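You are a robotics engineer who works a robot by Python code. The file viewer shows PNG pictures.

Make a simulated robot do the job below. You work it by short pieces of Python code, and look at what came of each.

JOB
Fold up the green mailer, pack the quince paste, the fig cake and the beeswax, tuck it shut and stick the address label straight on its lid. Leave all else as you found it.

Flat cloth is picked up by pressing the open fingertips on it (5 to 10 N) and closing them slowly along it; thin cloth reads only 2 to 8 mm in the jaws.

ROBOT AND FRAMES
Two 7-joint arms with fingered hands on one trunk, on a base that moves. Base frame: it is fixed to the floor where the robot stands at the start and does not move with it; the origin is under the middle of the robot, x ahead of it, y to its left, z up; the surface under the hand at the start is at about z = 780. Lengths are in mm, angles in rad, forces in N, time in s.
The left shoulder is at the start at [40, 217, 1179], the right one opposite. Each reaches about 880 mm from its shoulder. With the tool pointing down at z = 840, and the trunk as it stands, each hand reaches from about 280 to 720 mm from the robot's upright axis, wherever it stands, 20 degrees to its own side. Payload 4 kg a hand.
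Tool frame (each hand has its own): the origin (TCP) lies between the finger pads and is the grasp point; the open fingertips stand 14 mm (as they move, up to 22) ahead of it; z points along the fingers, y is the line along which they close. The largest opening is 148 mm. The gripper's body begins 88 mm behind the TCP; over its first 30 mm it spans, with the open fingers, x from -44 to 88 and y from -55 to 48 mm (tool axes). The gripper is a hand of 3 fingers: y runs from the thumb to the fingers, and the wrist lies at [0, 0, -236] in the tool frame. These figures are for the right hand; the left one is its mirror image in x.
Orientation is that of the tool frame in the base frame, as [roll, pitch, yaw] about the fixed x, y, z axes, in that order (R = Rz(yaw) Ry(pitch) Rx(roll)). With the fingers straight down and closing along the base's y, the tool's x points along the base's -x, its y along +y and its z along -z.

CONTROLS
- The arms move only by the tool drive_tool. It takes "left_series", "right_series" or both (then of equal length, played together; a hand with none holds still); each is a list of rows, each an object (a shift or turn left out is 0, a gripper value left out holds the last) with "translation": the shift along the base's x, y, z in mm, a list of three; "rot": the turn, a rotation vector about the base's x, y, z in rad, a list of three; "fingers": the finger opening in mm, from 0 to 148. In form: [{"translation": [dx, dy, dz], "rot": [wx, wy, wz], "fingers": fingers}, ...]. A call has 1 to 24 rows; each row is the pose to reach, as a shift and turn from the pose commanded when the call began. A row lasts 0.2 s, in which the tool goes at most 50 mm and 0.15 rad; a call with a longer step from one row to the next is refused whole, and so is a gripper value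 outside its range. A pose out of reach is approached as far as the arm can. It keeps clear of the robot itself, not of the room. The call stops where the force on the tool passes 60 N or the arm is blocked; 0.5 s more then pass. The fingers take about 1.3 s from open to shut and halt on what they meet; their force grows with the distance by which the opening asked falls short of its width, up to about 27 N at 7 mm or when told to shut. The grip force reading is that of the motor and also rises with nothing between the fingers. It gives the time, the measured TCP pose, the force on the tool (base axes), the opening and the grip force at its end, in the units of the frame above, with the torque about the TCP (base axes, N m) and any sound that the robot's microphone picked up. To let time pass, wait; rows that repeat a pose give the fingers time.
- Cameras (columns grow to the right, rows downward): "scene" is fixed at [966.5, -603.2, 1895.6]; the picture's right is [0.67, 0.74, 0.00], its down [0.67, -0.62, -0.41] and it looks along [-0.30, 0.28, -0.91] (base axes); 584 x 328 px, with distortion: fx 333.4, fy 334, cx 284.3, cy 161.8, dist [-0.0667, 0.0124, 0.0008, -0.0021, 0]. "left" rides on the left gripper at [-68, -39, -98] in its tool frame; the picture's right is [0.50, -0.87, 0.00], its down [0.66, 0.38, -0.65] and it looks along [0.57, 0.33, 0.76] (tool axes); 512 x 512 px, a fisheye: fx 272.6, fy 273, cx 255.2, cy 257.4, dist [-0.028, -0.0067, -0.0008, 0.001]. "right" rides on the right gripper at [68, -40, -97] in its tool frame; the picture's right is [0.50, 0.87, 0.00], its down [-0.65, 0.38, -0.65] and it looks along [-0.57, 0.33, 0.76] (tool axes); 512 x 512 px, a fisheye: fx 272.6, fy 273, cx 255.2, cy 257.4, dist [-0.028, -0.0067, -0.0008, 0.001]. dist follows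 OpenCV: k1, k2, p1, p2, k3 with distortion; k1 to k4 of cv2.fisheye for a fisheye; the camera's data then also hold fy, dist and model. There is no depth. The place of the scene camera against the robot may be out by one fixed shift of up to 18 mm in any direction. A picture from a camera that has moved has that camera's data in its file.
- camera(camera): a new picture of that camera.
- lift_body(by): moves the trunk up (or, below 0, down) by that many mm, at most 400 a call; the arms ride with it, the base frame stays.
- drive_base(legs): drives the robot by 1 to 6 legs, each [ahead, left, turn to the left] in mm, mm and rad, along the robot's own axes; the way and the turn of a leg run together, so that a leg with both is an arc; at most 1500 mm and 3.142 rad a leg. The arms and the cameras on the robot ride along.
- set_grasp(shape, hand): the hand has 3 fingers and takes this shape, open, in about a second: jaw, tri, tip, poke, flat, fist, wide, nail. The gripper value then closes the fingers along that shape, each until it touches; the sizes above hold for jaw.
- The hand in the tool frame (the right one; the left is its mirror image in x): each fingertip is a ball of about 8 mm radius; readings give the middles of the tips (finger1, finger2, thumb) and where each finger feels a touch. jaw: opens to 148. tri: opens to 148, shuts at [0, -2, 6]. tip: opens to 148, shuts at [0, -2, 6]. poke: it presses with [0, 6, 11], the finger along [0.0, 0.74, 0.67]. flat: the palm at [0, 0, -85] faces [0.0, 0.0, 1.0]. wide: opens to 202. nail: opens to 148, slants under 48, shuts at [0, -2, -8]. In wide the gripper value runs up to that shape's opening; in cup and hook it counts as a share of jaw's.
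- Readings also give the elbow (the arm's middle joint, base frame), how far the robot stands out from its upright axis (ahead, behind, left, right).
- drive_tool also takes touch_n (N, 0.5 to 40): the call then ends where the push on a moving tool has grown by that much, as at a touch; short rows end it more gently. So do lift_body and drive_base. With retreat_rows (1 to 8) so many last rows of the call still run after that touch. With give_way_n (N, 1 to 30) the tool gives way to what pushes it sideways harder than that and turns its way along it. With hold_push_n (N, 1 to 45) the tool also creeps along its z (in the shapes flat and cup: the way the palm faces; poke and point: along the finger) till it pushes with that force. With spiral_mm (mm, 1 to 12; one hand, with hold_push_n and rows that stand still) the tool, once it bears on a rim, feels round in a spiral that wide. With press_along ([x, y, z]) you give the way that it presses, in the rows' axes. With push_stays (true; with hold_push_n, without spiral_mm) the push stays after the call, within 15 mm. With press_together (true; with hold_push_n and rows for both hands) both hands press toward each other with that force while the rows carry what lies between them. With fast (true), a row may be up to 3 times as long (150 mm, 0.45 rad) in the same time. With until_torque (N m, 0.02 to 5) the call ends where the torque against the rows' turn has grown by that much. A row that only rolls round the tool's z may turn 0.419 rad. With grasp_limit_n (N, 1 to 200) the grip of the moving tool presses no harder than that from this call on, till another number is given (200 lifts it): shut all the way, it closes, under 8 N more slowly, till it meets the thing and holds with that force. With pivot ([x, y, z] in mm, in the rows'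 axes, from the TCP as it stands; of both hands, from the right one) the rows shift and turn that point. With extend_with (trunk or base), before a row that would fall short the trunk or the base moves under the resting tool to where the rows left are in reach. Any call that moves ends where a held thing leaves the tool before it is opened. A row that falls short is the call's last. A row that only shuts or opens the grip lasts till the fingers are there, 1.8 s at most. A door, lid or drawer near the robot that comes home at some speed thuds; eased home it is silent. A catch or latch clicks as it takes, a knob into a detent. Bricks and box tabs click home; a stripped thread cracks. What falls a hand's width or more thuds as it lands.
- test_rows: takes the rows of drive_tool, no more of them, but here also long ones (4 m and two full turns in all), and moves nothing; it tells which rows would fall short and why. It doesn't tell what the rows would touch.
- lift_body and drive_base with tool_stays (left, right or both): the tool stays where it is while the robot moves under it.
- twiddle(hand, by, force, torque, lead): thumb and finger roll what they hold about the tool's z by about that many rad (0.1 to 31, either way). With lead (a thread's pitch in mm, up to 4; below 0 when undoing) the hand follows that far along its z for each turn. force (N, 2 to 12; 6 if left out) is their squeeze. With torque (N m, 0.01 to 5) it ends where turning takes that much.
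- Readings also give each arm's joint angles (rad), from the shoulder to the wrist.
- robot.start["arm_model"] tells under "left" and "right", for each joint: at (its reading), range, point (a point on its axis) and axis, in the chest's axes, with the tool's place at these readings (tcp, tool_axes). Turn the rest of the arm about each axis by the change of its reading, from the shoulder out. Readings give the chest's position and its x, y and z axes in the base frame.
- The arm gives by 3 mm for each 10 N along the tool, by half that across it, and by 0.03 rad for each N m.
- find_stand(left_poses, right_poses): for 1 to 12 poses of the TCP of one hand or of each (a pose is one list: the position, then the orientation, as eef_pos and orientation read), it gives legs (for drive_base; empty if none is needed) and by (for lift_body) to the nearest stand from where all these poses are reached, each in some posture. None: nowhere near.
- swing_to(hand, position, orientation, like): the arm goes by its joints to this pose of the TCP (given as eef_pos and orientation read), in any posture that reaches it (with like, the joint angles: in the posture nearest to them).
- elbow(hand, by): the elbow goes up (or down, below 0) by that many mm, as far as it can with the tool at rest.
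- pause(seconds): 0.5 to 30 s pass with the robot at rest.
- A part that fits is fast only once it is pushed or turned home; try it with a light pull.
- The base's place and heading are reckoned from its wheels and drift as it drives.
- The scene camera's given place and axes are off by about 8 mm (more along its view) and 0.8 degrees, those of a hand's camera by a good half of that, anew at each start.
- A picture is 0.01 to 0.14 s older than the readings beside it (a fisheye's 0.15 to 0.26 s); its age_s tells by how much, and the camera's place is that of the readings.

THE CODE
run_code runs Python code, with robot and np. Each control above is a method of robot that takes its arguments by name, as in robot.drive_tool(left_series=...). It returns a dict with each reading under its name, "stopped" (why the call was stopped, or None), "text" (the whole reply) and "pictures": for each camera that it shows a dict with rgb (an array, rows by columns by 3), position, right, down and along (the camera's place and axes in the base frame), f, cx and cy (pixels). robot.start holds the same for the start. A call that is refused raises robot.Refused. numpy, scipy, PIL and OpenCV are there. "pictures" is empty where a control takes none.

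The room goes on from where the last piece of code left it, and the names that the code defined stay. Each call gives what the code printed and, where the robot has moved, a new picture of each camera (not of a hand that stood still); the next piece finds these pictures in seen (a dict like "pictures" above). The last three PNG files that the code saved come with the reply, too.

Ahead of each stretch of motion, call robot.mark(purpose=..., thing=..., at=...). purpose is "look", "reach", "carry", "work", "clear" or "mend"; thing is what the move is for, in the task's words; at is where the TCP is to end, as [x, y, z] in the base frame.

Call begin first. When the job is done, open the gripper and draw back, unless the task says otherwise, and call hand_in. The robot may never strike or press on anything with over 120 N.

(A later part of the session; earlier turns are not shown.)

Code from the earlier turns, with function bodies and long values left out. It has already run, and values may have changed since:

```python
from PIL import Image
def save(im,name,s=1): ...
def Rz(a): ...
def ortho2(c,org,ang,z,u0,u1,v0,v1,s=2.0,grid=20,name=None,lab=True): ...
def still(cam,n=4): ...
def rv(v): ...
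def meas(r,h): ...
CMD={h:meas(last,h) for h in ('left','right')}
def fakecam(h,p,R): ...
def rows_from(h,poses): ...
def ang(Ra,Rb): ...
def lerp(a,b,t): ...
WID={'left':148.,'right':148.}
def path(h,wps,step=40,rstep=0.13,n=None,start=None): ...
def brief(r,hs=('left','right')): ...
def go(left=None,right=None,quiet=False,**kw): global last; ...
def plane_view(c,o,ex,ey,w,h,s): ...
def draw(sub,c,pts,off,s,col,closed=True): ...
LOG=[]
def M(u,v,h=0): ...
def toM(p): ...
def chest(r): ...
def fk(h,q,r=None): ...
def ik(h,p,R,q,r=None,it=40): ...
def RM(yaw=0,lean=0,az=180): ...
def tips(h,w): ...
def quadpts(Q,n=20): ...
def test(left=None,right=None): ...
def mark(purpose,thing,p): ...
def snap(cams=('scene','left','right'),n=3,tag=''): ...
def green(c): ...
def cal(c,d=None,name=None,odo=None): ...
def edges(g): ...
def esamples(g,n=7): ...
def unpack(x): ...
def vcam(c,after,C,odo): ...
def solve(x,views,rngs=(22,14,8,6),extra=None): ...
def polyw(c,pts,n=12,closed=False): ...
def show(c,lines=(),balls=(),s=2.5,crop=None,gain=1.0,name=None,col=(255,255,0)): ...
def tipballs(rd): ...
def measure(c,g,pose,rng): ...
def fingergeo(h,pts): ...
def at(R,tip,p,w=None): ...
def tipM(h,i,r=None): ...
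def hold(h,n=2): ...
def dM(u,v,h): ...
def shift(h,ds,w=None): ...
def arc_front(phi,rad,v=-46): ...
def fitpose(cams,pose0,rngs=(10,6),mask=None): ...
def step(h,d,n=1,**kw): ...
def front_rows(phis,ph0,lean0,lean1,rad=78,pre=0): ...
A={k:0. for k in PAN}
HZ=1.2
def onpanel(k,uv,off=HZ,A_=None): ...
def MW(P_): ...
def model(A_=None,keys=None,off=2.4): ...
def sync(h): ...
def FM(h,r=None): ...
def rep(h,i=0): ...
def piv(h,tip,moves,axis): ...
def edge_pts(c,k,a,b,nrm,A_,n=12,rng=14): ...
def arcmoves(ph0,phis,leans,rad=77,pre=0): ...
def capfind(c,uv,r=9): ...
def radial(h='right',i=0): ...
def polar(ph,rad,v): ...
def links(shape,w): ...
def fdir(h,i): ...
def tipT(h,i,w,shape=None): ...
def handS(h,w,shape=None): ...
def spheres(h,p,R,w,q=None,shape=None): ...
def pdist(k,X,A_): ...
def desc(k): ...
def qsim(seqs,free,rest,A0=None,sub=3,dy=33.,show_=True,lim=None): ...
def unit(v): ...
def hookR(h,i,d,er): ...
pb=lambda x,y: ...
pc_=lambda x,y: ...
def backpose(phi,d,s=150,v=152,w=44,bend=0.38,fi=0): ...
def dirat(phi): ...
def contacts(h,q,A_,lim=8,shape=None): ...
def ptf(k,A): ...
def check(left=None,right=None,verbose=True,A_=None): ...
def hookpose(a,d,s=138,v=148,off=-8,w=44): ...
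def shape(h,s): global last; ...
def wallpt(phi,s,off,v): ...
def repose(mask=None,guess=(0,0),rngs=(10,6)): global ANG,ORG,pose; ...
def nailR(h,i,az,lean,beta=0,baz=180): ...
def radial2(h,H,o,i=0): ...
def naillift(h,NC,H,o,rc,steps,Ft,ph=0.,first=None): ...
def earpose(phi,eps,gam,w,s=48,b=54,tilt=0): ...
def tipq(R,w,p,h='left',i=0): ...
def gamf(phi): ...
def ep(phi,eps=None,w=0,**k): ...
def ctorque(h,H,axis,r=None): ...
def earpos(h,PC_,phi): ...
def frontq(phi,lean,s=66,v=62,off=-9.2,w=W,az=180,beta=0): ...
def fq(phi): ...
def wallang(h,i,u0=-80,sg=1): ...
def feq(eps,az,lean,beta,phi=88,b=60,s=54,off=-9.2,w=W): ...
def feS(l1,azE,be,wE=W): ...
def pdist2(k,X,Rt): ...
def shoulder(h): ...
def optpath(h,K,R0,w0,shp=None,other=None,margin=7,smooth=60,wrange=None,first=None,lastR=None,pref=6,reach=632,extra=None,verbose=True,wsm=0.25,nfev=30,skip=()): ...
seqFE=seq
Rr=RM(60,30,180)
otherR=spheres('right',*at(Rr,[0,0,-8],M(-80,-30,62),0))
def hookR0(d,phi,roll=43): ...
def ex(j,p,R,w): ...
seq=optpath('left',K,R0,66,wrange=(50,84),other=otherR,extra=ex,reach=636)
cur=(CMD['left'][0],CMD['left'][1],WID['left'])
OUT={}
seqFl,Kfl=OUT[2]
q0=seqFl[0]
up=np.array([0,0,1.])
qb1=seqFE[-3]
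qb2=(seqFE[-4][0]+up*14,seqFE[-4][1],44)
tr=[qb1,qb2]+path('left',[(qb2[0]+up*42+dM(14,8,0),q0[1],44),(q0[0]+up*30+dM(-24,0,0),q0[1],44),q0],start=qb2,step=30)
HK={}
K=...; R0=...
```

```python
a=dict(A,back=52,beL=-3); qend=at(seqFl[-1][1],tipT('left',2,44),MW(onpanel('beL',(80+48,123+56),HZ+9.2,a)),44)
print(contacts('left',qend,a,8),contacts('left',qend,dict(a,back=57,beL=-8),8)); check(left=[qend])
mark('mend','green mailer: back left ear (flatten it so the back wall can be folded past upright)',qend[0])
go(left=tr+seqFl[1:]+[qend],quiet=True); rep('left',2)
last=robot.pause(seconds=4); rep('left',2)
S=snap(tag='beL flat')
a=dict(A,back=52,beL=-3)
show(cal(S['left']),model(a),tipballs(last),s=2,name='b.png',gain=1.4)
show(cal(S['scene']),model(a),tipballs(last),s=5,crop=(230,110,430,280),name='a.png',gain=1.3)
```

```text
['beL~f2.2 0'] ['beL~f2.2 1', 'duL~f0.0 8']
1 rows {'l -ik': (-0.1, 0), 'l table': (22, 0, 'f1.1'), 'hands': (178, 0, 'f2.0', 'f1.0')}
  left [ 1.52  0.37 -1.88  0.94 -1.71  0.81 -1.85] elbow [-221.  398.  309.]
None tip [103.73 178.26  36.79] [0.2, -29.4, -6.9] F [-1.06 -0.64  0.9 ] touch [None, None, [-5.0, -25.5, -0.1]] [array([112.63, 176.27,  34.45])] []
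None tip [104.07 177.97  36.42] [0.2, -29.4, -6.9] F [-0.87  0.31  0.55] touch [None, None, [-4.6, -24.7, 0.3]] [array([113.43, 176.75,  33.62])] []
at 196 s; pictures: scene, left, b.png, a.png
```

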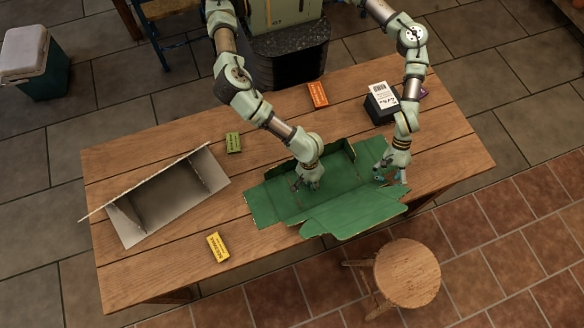

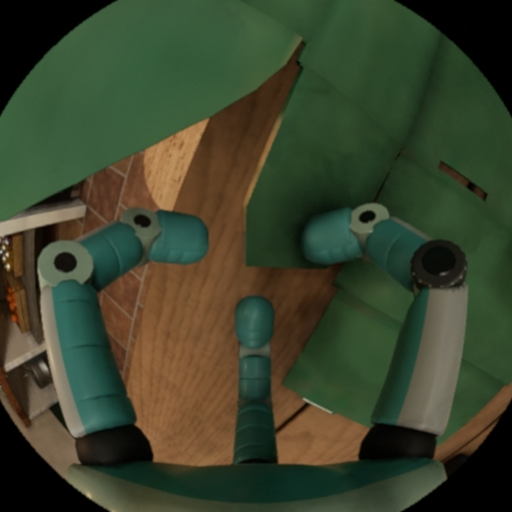

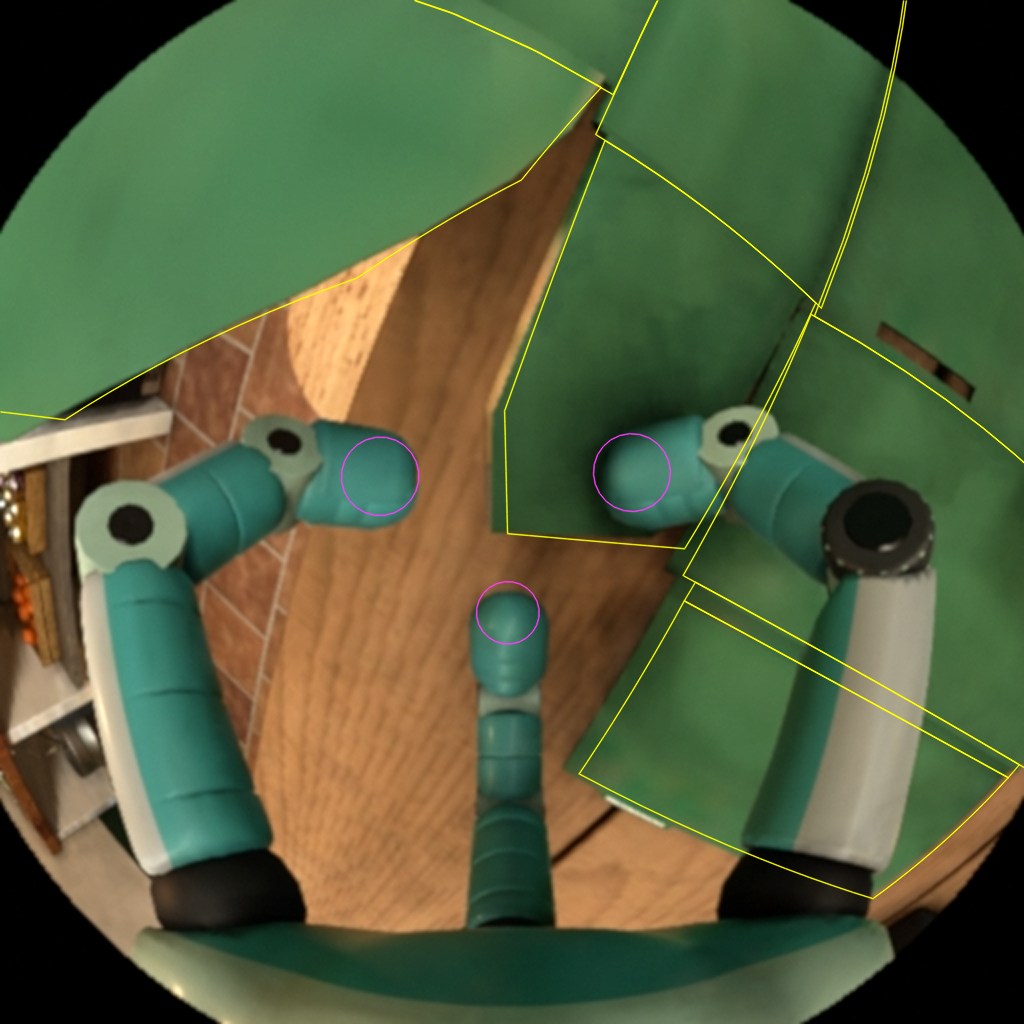

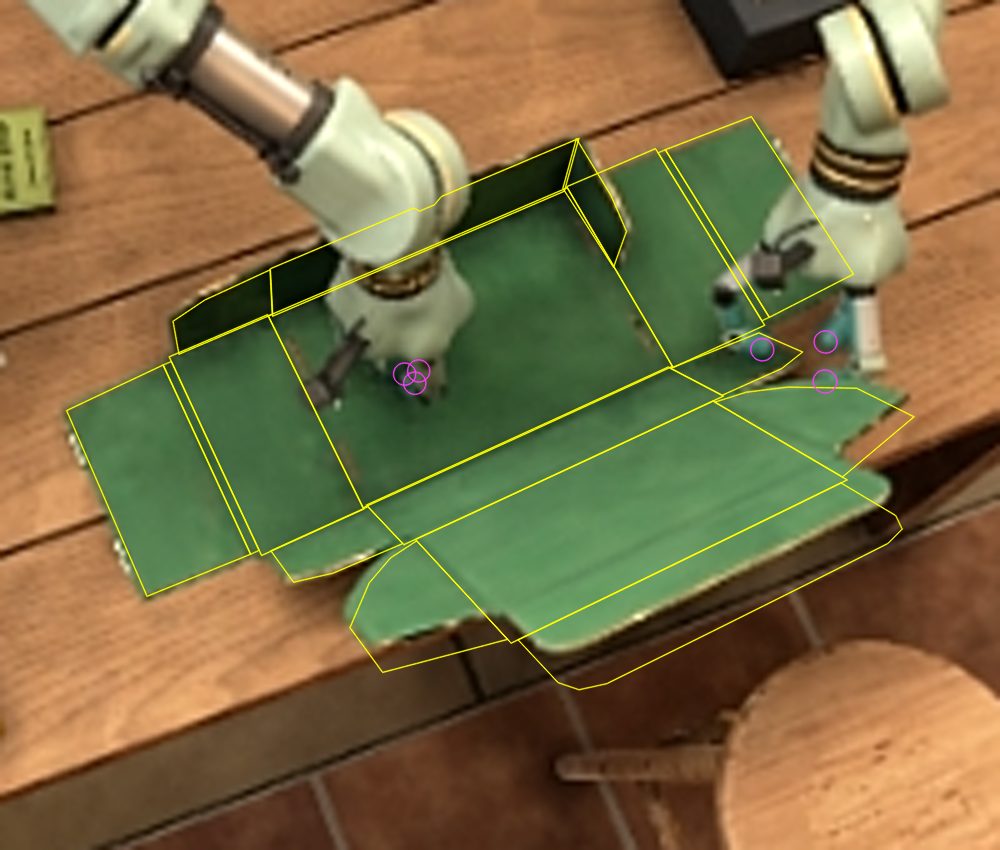

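```python
A.update(back=60.,beL=12.,feL=88.,front=86.)
Rr=RM(90,27,180); PJ=np.array([0,-2.,4.])
Pw=onpanel('front',(-80-62,32),HZ,A); qg=at(Rr,PJ,MW(Pw),0); dR=-Rr[:,2]
otherR=spheres('right',*qg)
for b,l in[(119,9),(122,12)]: print(contacts('right',qg,dict(A,back=b,lid=l,duR=0),40))
pm,Rm_=meas(last,'right'); st=(pm,Rm_,0)
r1=(pm+[0,0,25],Rm_,0); r2=(M(-35,-20,108),lerp(st,qg,0.5)[1],26); r3=(qg[0]+[0,0,42],Rr,40); r4=(qg[0],Rr,40)
seqR=path('right',[r1,r2,r3],start=st,step=36)+path('right',[r4],start=r3,step=22)
seqH,KH=HK[0]; qh=seqH[0]; pL,RL=CMD['left']
l1=(pL+dM(-26,6,16),RL,48); qpre=(qh[0]+dM(-2,30,-2),qh[1],qh[2]); l2=(qh[0]+dM(-38,40,-25),lerp(l1,qh,0.75)[1],qh[2])
seqL=path('left',[l1,l2,qpre],step=30,rstep=0.13)
print(len(seqR),len(seqL)); check(left=seqL,right=seqR,A_=A); print([contacts('left',q,A,8) for q in seqL+[qh]]); print([contacts('right',q,A,8) for q in seqR]); test(left=seqL,right=seqR)
```

```text
['front~f0.2 -5', 'lid~cam 22', 'tuck~cam 20']
['front~f0.2 -5', 'lid~cam 5', 'tuck~cam -3']
8 11
11 rows {'l -ik': (-0.0, 0), 'l table': (36, 0, 'f1.1'), 'l beL': (4, 0, 'f2.2'), 'r -ik': (-0.2, 4), 'r table': (31, 0, 'f0.2'), 'hands': (156, 4, 'f2.0', 'f2.1'), 'r front': (3, 6, 'f0.2'), 'l duL': (8, 10, 'f0.2')}
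  left [ 1.41  0.49 -1.46  0.97 -1.43  0.67 -1.2 ] elbow [-235.  441.  283.]
  right [ 1.96  0.15 -2.31  1.85 -2.19  1.    1.53] elbow [-266. -172.  453.]
[['beL~f2.2 4'], [], [], [], [], [], [], [], [], [], [], ['duL~f0.2 -0']]
[[], [], [], [], [], [], ['front~f0.2 3'], ['front~f0.2 4']]
every row is in reach
left fingertips at the last pose, as now bent (base frame): [[965.0, -66.0, 918.0], [917.0, -74.0, 898.0], [931.0, -98.0, 942.0]]
right fingertips at the last pose, as now bent (base frame): [[669.0, -160.0, 825.0], [674.0, -151.0, 826.0], [678.0, -160.0, 827.0]]
at 196 s; pictures: scene
```

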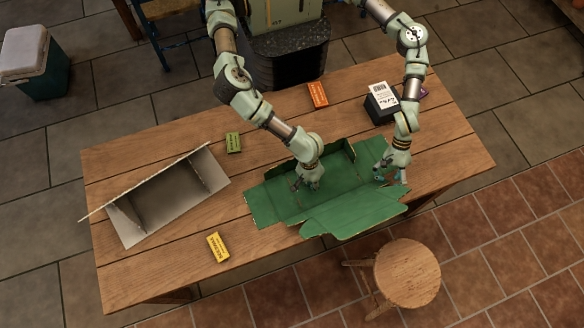

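```python
Rr=RM(90,30,180); qg=at(Rr,PJ,MW(Pw),0)
r2=(M(-35,-20,110),lerp(st,qg,0.5)[1],36); r3=(qg[0]+dM(-7,0,42),Rr,46); r4=(qg[0]+dM(-5,0,0),Rr,46)
seqR=path('right',[r1,r2,r3],start=st,step=30)+path('right',[r4],start=r3,step=22)
print([contacts('right',q,A,8) for q in seqR]); sync('right')
mark('reach','green mailer: front wall (to hold the box) and dust flap',qg[0])
go(left=seqL,right=[ (pm,Rm_,0) ]*1+seqR)
S=snap(tag='astride front')
show(cal(S['left']),model(A),tipballs(last),s=2,name='b.png',gain=1.3)
show(cal(S['right']),model(A),tipballs(last),s=2,name='c.png',gain=1.4)
show(cal(S['scene']),model(A),tipballs(last),s=5,crop=(230,110,430,280),name='a.png',gain=1.3)
```

```text
[[], [], [], [], [], [], [], [], []]
t 197.6 stopped: stopped in row 4 (right hand): the arm was blocked; the commanded pose is now the measured one
  left [906.3, -44.6, 835.2] [3.048, 0.595, 2.128] F [-0.5, -0.2, 0.3] T [-0.01, -0.01, -0.04] w 49.1 g 0.0
  right [733.5, -262.7, 800.2] [-2.984, 0.045, -1.872] F [0.6, -1.2, 1.2] T [0.01, 0.01, 0.0] w 20.2 g 0.1
  | right_touch: [[10.8, 11.6, 14.7], -, -]
  | left joints allow a turn about the tool's z of: [1.396, -5.236]
  | right joints allow a turn about the tool's z of: [2.618, -3.316]
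  | the trunk leant on something, up to 20 N
  | stops so far: 2
  | stopped in row 4 (right hand): the arm was blocked; the commanded pose is now the measured one
at 198 s; pictures: scene, right, left, b.png, c.png, a.png
```

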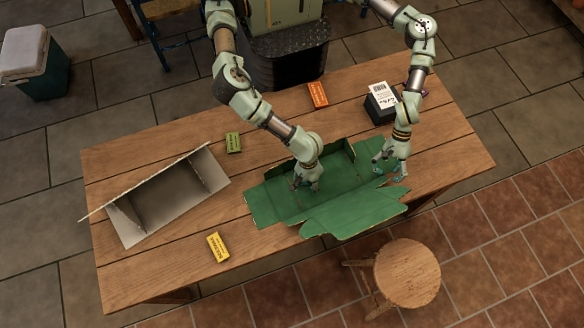

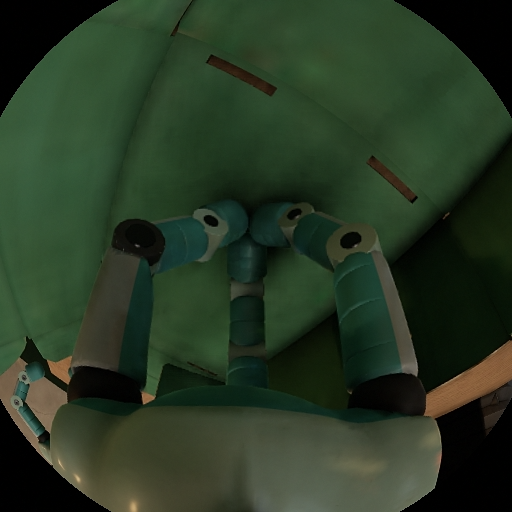

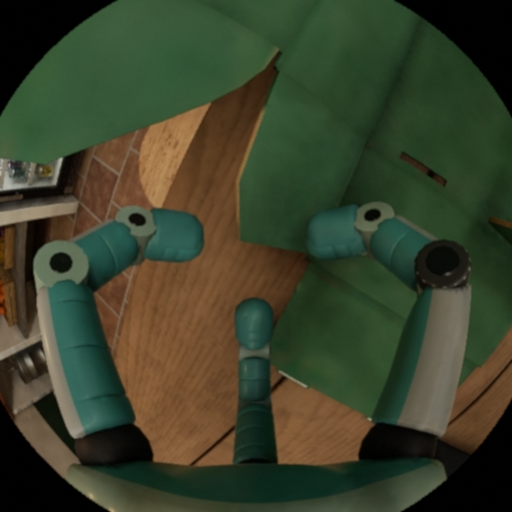

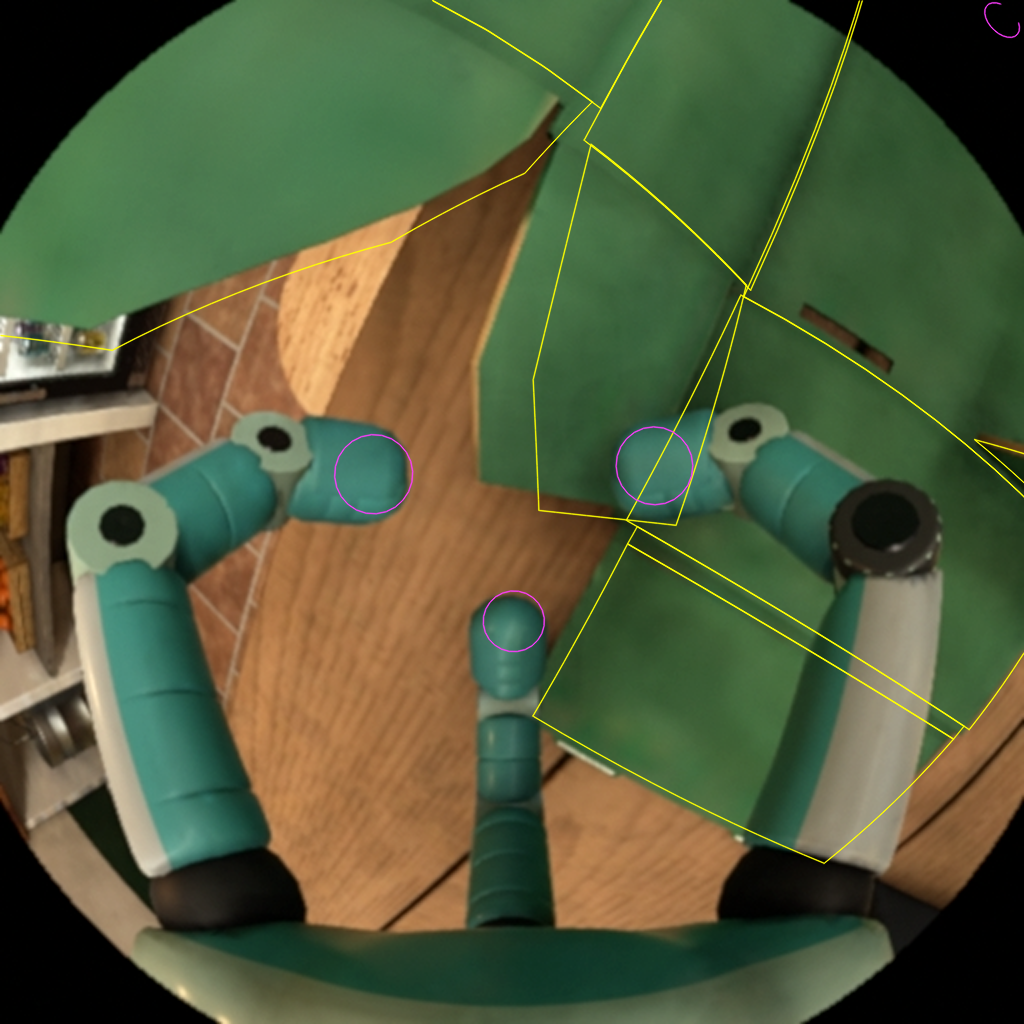

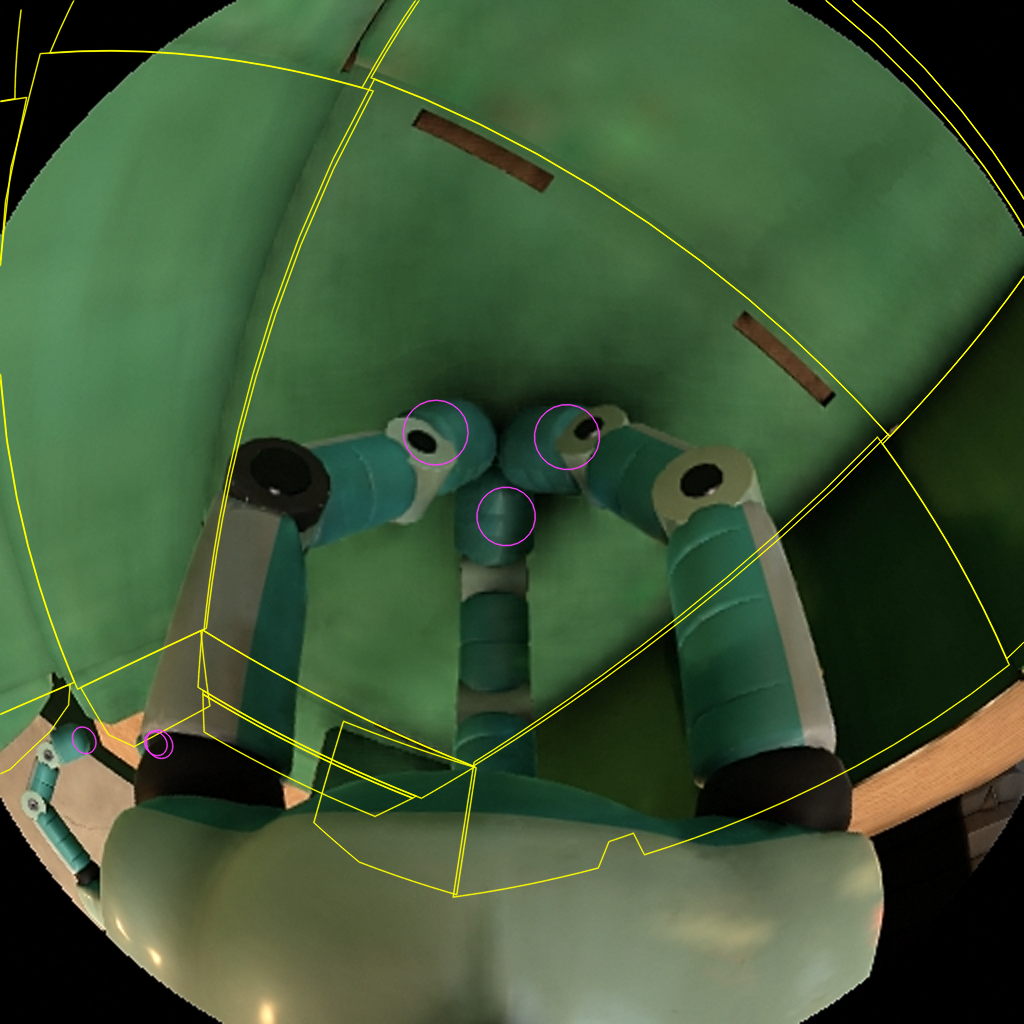

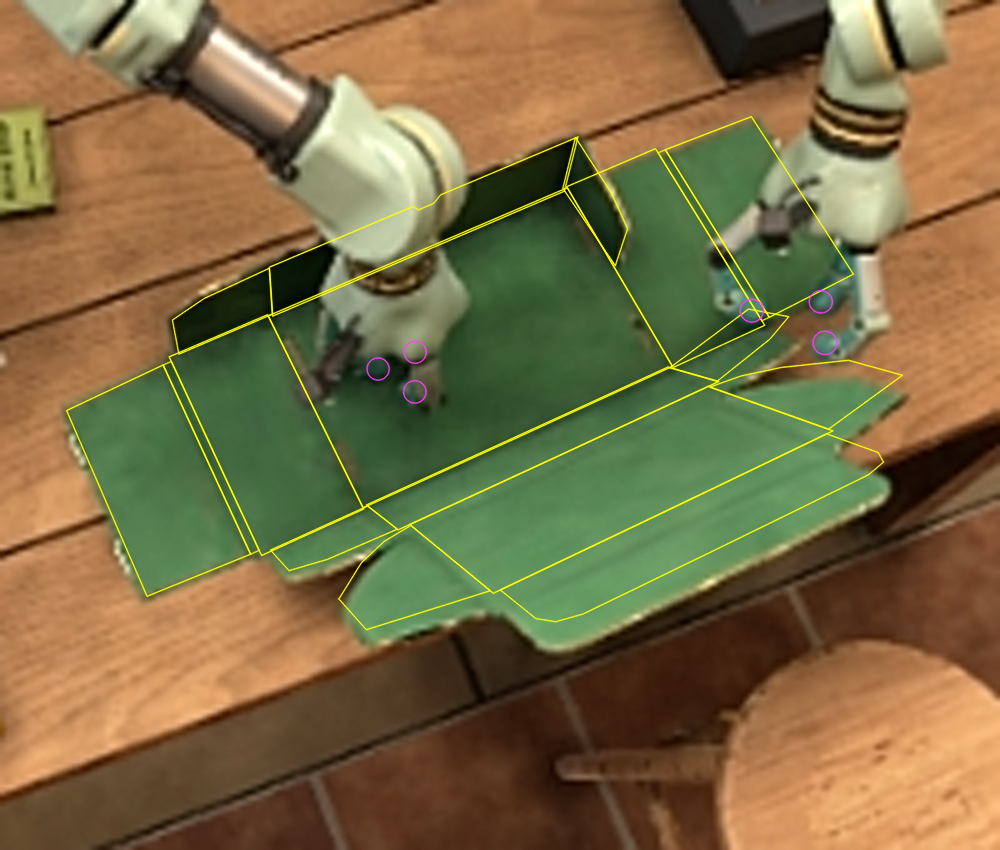

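```python
print(last['text'])
for L_ in LOG[-8:]: r=L_['read']; print(L_['tag'],r.get('time_s'),r.get('chest position'),r.get('trunk travel left (down, up)'),r.get('robot x, y, heading'),r.get('right_elbow'),r.get('left_elbow'))
i0=show(cal(LOG[-2]['scene']),s=5,crop=(190,0,450,130),gain=1.5); i1=show(cal(S['scene']),s=5,crop=(190,0,450,130),gain=1.5)
Image.fromarray(np.vstack([i0,i1])).save('a.png')
```

```text
time_s: 197.6
left_eef_pos: [906.3, -44.6, 835.2]
left_orientation: [3.048, 0.595, 2.128]
left_wrist_force: [-0.5, -0.2, 0.3]
left_ft_torque: [-0.01, -0.01, -0.04]
left_width: 49.1
left_grip_force: 0.0
left_shape: nail
left_fingertips: [[-28.4, 16.6, -8.5], [28.2, 16.6, -7.1], [-0.1, -33.0, -6.5]]
left_joint angles: [1.58, 0.483, -1.883, 1.203, -1.862, 0.815, -1.583]
left_elbow: [659.2, 277.6, 1107.8]
right_eef_pos: [733.5, -262.7, 800.2]
right_orientation: [-2.984, 0.045, -1.872]
right_wrist_force: [0.6, -1.2, 1.2]
right_ft_torque: [0.01, 0.01, 0.0]
right_width: 20.2
right_grip_force: 0.1
right_shape: jaw
right_fingertips: [[15.2, 9.3, 5.3], [-14.7, 9.4, 5.6], [-0.2, -19.0, 5.7]]
right_touch: [[10.8, 11.6, 14.7], -, -]
right_joint angles: [1.721, 0.251, -2.204, 1.161, -1.55, 1.114, 0.44]
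right_elbow: [444.4, -332.9, 1151.4]
left joints allow a turn about the tool's z of: [1.396, -5.236]
right joints allow a turn about the tool's z of: [2.618, -3.316]
the trunk leant on something, up to 20 N
trunk travel left (down, up): [-285.0, 221.0]
robot x, y, heading: [176.3, 76.5, -0.372]
stands out: [772.0, 276.0, 440.0, 364.0]
chest position: [182.9, 76.0, 1114.7]
chest axes: [[0.9318, -0.363, -0.0044], [0.363, 0.9318, -0.0011], [0.0045, -0.0006, 1.0]]
stops so far: 2
stopped in row 4 (right hand): the arm was blocked; the commanded pose is now the measured one
back 96 156.1 [178.4, 77.0, 1114.7] [-286.0, 219.0] [176.4, 76.5, -0.372] [438.4, -343.7, 1147.6] [655.7, 234.0, 1054.6]
back 100 157.0 [178.5, 77.1, 1114.7] [-286.0, 219.0] [176.4, 76.5, -0.372] [438.4, -343.7, 1147.6] [655.5, 235.2, 1051.1]
before front 172.3 [181.2, 78.4, 1114.9] [-285.0, 220.0] [176.4, 76.5, -0.372] [447.6, -330.5, 1145.1] [650.5, 178.0, 1100.3]
front over 180.7 [179.8, 78.2, 1114.8] [-285.0, 220.0] [176.4, 76.5, -0.372] [451.5, -327.8, 1144.5] [654.2, 205.3, 1105.0]
front rest 182.4 [179.5, 77.7, 1115.7] [-285.0, 220.0] [176.4, 76.5, -0.372] [451.5, -327.8, 1144.5] [659.6, 289.4, 1131.6]
feL over 189.2 [179.5, 77.3, 1115.7] [-285.0, 220.0] [176.4, 76.5, -0.372] [451.0, -329.2, 1147.2] [657.6, 254.0, 1106.7]
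beL flat 196.5 [180.3, 78.5, 1113.5] [-285.0, 220.0] [176.4, 76.5, -0.372] [447.5, -328.9, 1145.5] [660.1, 244.1, 1092.9]
astride front 197.6 [182.9, 76.0, 1114.7] [-285.0, 221.0] [176.3, 76.5, -0.372] [444.4, -332.9, 1151.4] [659.2, 277.6, 1107.8]
at 198 s; pictures: a.png
```

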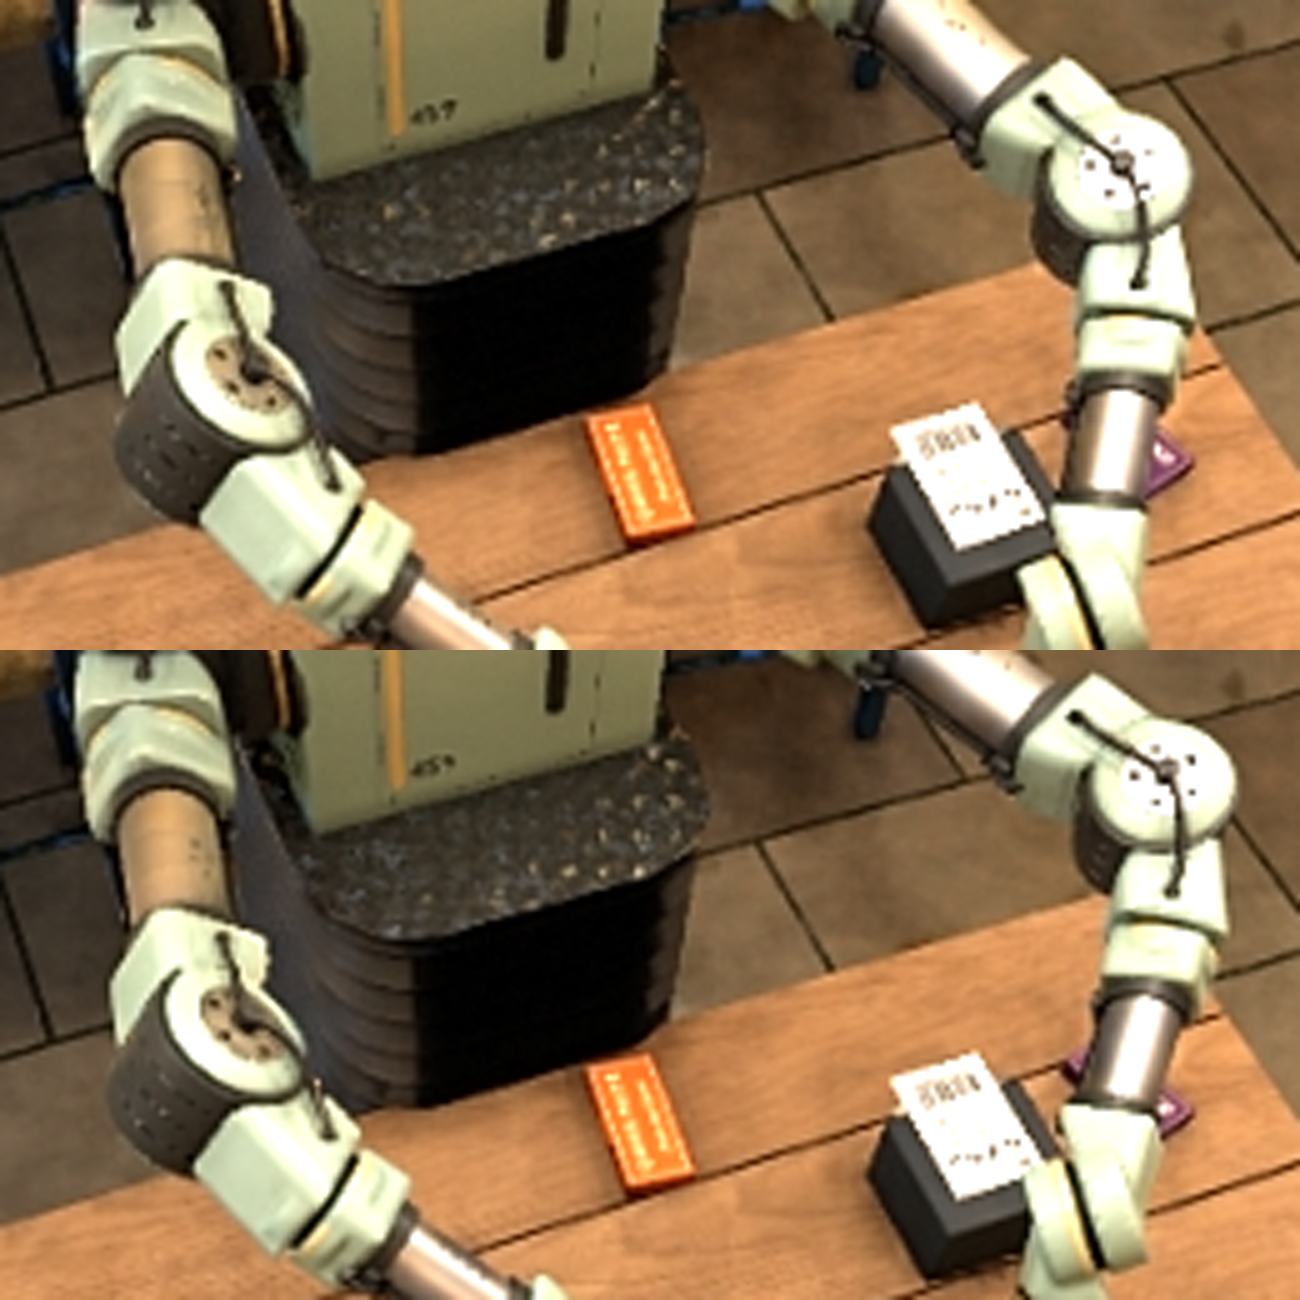

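```python
mark('mend','the robot: back off from the table edge',CMD['right'][0]+dM(-15,0,0))
last=robot.drive_base(legs=[[-15,0,0]]); print(last['text'])
sync('left'); sync('right'); WID['left']=49.; WID['right']=20.
S=snap(tag='backed')
A.update(back=56.,beL=2.)
show(cal(S['left']),model(A),tipballs(last),s=2,name='b.png',gain=1.3)
show(cal(S['right']),model(A),tipballs(last),s=2,name='c.png',gain=1.4)
show(cal(S['scene']),model(A),tipballs(last),s=4,crop=(200,30,450,280),name='a.png',gain=1.3)
```

```text
time_s: 199.2
left_eef_pos: [893.6, -39.8, 835.2]
left_orientation: [3.047, 0.596, 2.126]
left_wrist_force: [0.9, 0.3, -0.2]
left_ft_torque: [0.0, 0.04, -0.01]
left_width: 49.1
left_grip_force: 0.0
left_shape: nail
left_fingertips: [[-28.4, 16.6, -8.5], [28.2, 16.6, -7.1], [-0.1, -33.0, -6.5]]
left_joint angles: [1.58, 0.483, -1.885, 1.204, -1.864, 0.815, -1.583]
left_elbow: [644.2, 281.1, 1108.4]
right_eef_pos: [719.4, -258.9, 800.6]
right_orientation: [-2.984, 0.045, -1.872]
right_wrist_force: [0.1, 0.0, 1.4]
right_ft_torque: [0.0, 0.02, 0.0]
right_width: 23.0
right_grip_force: 0.1
right_shape: jaw
right_fingertips: [[15.5, 9.2, 5.8], [-17.4, 9.4, 6.2], [0.1, -20.0, 5.5]]
right_touch: [[13.0, 12.7, 14.9], -, -]
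right_joint angles: [1.723, 0.251, -2.206, 1.164, -1.552, 1.115, 0.443]
right_elbow: [432.4, -327.2, 1150.5]
the trunk leant on something, up to 9 N
trunk travel left (down, up): [-285.0, 221.0]
robot x, y, heading: [164.6, 81.4, -0.368]
stands out: [773.0, 276.0, 439.0, 365.0]
chest position: [170.1, 81.6, 1114.1]
chest axes: [[0.9319, -0.3627, -0.0053], [0.3627, 0.9319, -0.0004], [0.0051, -0.0016, 1.0]]
stops so far: 2
at 199 s; pictures: scene, right, left, b.png, c.png, a.png
```

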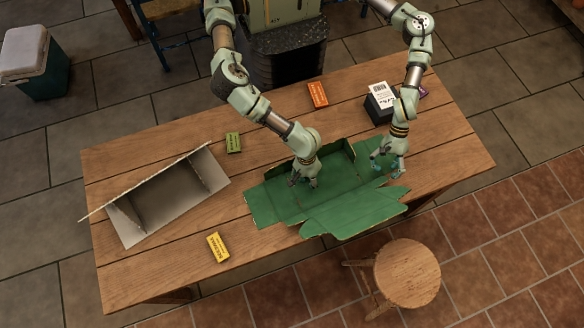

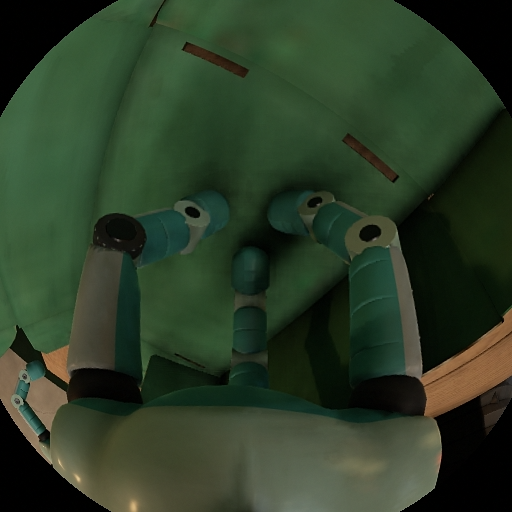

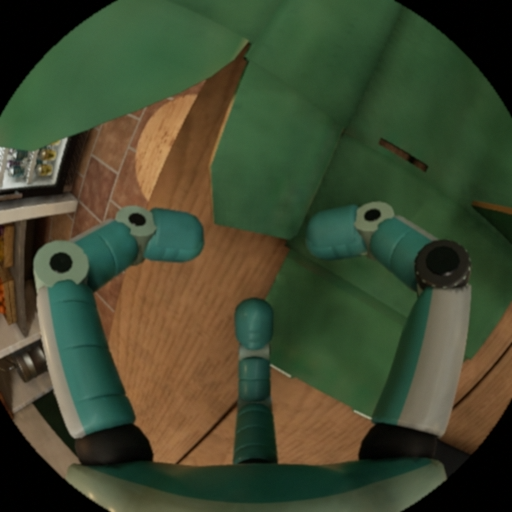

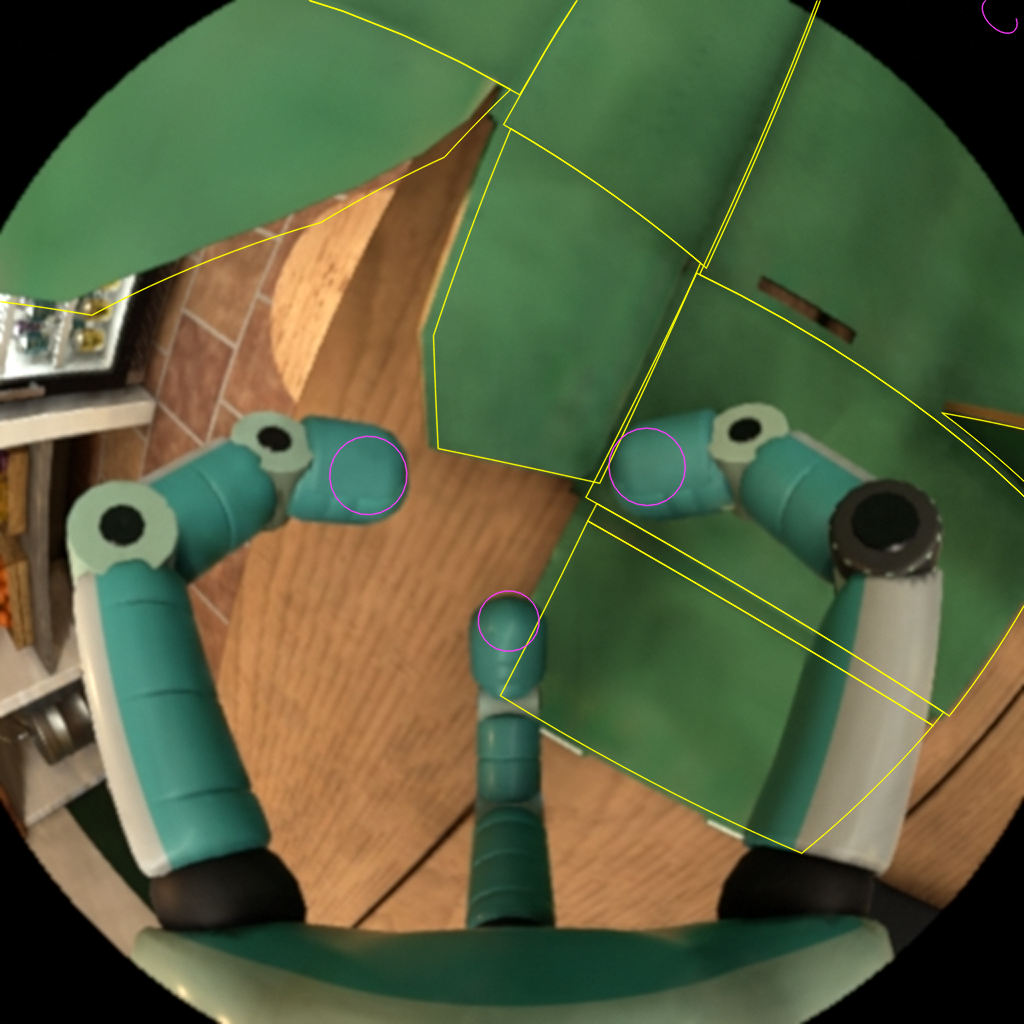

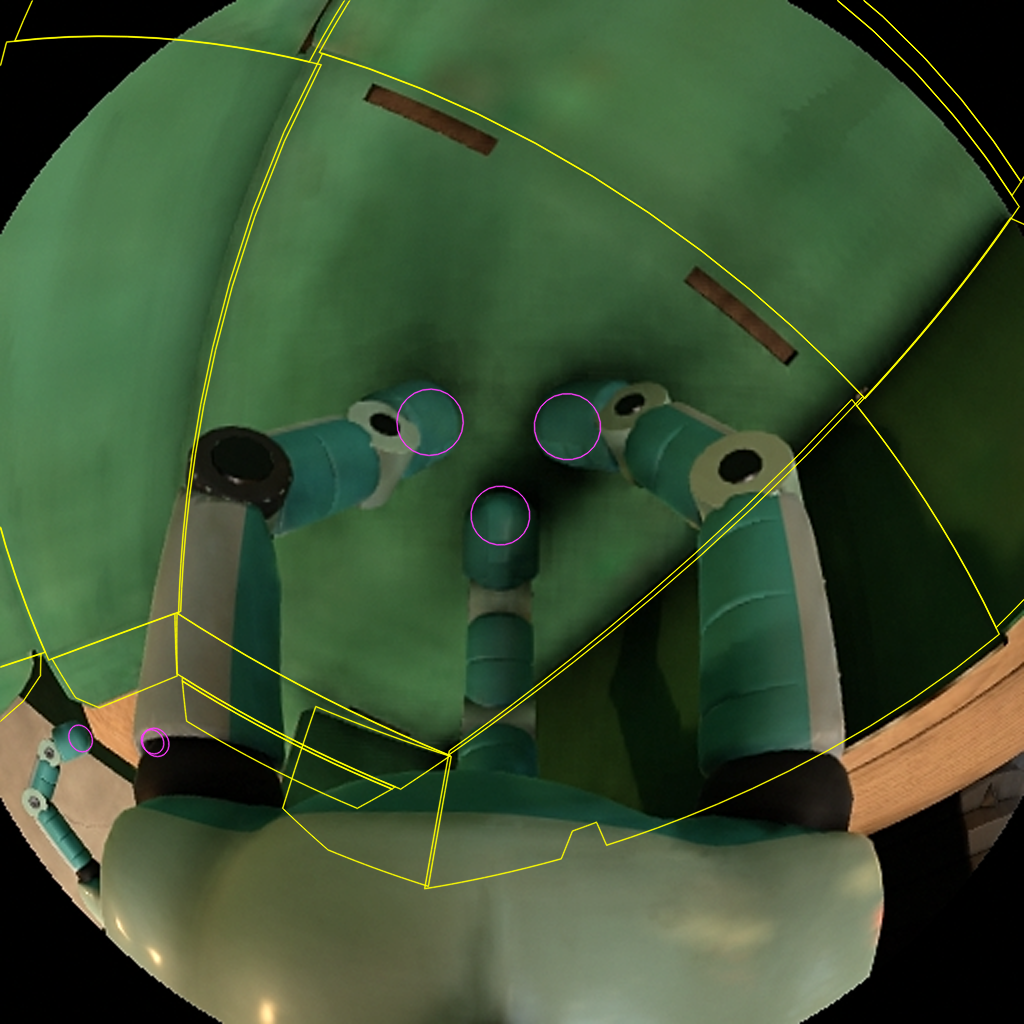

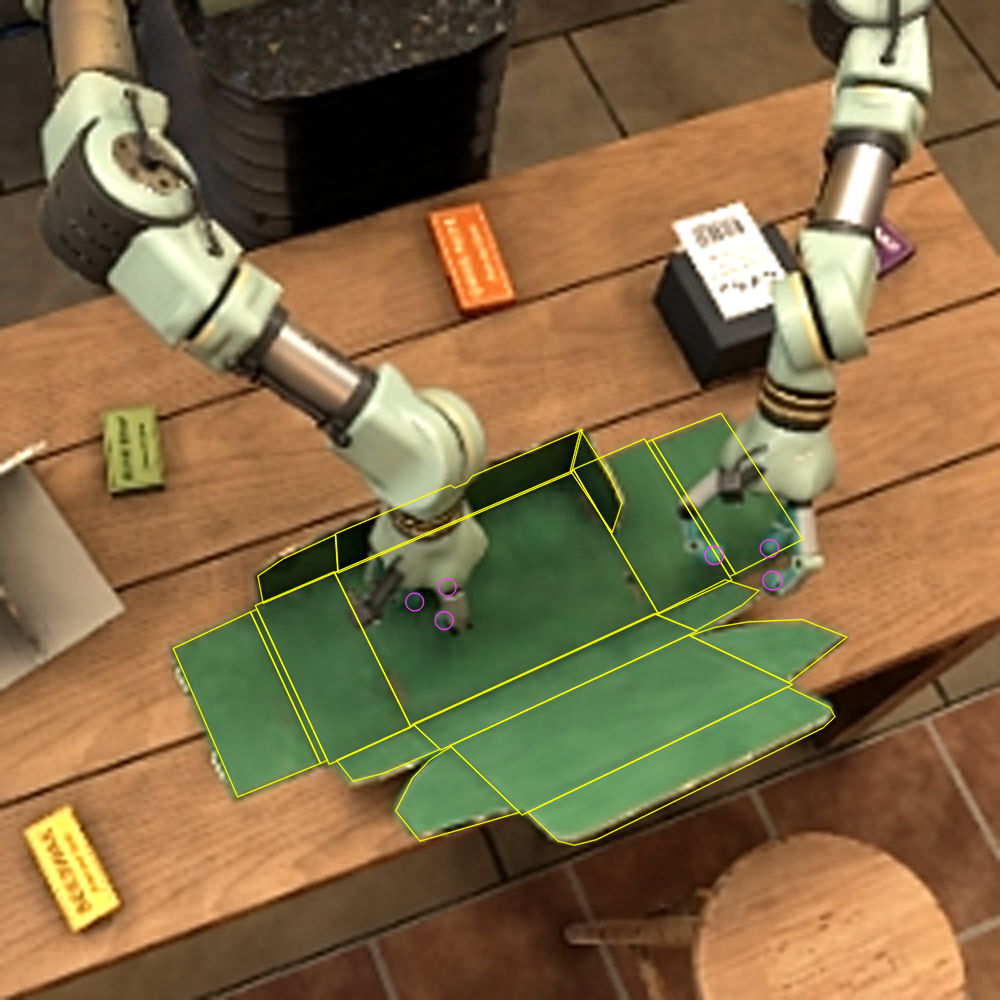

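```python
A.update(back=55.5,beL=1.)
K=[];R0=[]
for t,(phi,lb) in zip(np.linspace(0,1,9),[(55.5,-2),(60,3),(68,7),(77,9),(86,9),(95,9),(104,9),(112,9),(120,9)]):
    a=dict(A,back=phi,lid=lb,duL=max(lb,0),beL=2)
    K.append(dict(A=a,p=onpanel('duL',(80+168,169),HZ-(15 if t==0 else 9.2),a),i=0,touch=['duL']))
    d=unit(np.array([-0.72,0.5,0.48])*(1-t)+np.array([-0.5,0.6,0.62])*t); R0.append(hookR('left',0,d,(0.5,0.8,0.2*t)))
otherR=spheres('right',*qg)
seqH=optpath('left',K,R0,60,wrange=(49,90),other=otherR,smooth=50,reach=622); KH=K; check(left=seqH)
qh=seqH[0]; pL,RL=CMD['left']
qpre=(qh[0]+dM(0,30,0),qh[1],qh[2]); l2=(qh[0]+dM(-34,42,-20),lerp(CMD['left'],qh,0.8)[1],qh[2])
seqL=path('left',[l2,qpre],step=30,rstep=0.13)
pm,Rm_=CMD['right']; st=(pm,Rm_,22); r1=(pm+[0,0,30],Rm_,28)
seqR=path('right',[r1,r2,r3],start=st,step=30)+path('right',[r4],start=r3,step=22)
check(left=seqL,right=seqR,A_=A); print([contacts('left',q,A,8) for q in seqL+[qh]]); print([contacts('right',q,A,8) for q in seqR]); test(left=seqL,right=seqR)
```

```text
cost 12
  0 d [-0.58  0.67  0.47] f0az 46 w 59 turn 0.00 ['duL~f0.2 4']
  1 d [-0.57  0.67  0.47] f0az 45 w 55 turn 0.03 ['duL~f0.2 0']
  2 d [-0.56  0.67  0.48] f0az 44 w 55 turn 0.03 ['duL~f0.2 0']
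  3 d [-0.56  0.67  0.49] f0az 42 w 57 turn 0.03 ['duL~f0.2 0']
  4 d [-0.55  0.67  0.5 ] f0az 41 w 60 turn 0.03 ['duL~f0.2 -0']
  5 d [-0.54  0.68  0.5 ] f0az 39 w 64 turn 0.04 ['duL~f0.2 0']
  6 d [-0.53  0.68  0.5 ] f0az 38 w 68 turn 0.04 ['duL~f0.2 0']
  7 d [-0.52  0.69  0.51] f0az 36 w 72 turn 0.04 ['duL~f0.2 -0']
  8 d [-0.51  0.7   0.51] f0az 34 w 78 turn 0.05 ['duL~f0.2 0']
9 rows {'l -ik': (-0.3, 5), 'l table': (92, 8, 'f1.2'), 'hands': (130, 8, 'f2.2', 'palm'), 'l disp': (92, 8, 'palm')}
  left [ 1.5   0.85 -1.72  1.94 -2.34  0.49 -0.1 ] elbow [-307.  553.  310.]
10 rows {'l -ik': (-0.1, 8), 'l table': (37, 0, 'f1.1'), 'r -ik': (-0.2, 4), 'r table': (30, 0, 'f0.2'), 'hands': (169, 2, 'f2.0', 'f1.0'), 'r front': (9, 5, 'f0.2'), 'l duL': (6, 9, 'f1.2')}
  left [ 1.35  0.4  -1.34  0.74 -1.25  0.72 -1.41] elbow [-239.  409.  265.]
  right [ 1.95  0.15 -2.32  1.86 -2.29  1.02  1.6 ] elbow [-276. -171.  451.]
[[], [], [], [], [], [], [], [], [], ['duL~f1.2 6'], ['duL~f0.2 4']]
[[], [], [], [], [], [], [], [], []]
every row is in reach
left fingertips at the last pose, as now bent (base frame): [[980.0, -67.0, 915.0], [929.0, -81.0, 897.0], [948.0, -101.0, 947.0]]
right fingertips at the last pose, as now bent (base frame): [[659.0, -161.0, 837.0], [668.0, -129.0, 836.0], [688.0, -153.0, 851.0]]
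at 199 s; pictures: scene
```

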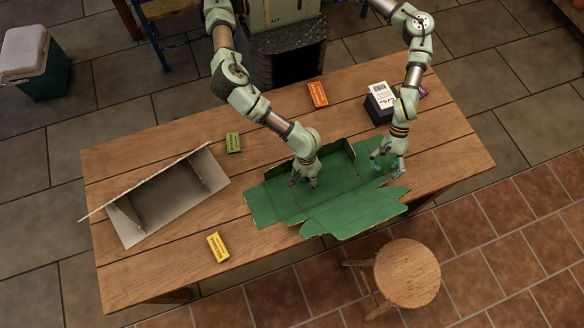

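```python
mark('reach','green mailer: front wall (to hold the box) and dust flap',qg[0])
go(left=seqL,right=seqR)
S=snap(tag='astride front')
show(cal(S['left']),model(A),tipballs(last),s=2,name='b.png',gain=1.3)
show(cal(S['right']),model(A),tipballs(last),s=2,name='c.png',gain=1.4)
show(cal(S['scene']),model(A),tipballs(last),s=5,crop=(230,110,430,280),name='a.png',gain=1.3)
```

```text
t 203.1 stopped: None
  left [954.3, -88.4, 917.1] [-2.082, 0.307, -2.896] F [-0.3, 0.2, -0.8] T [-0.02, 0.0, -0.04] w 58.2 g 0.1
  right [668.6, -146.3, 847.3] [-2.622, 0.0, -1.869] F [0.5, 0.7, -0.5] T [-0.02, 0.0, -0.01] w 44.9 g 0.0
  | left joints allow a turn about the tool's z of: [1.571, -5.236]
  | right joints allow a turn about the tool's z of: [2.094, -4.887]
  | stops so far: 2
at 203 s; pictures: scene, right, left, b.png, c.png, a.png
```

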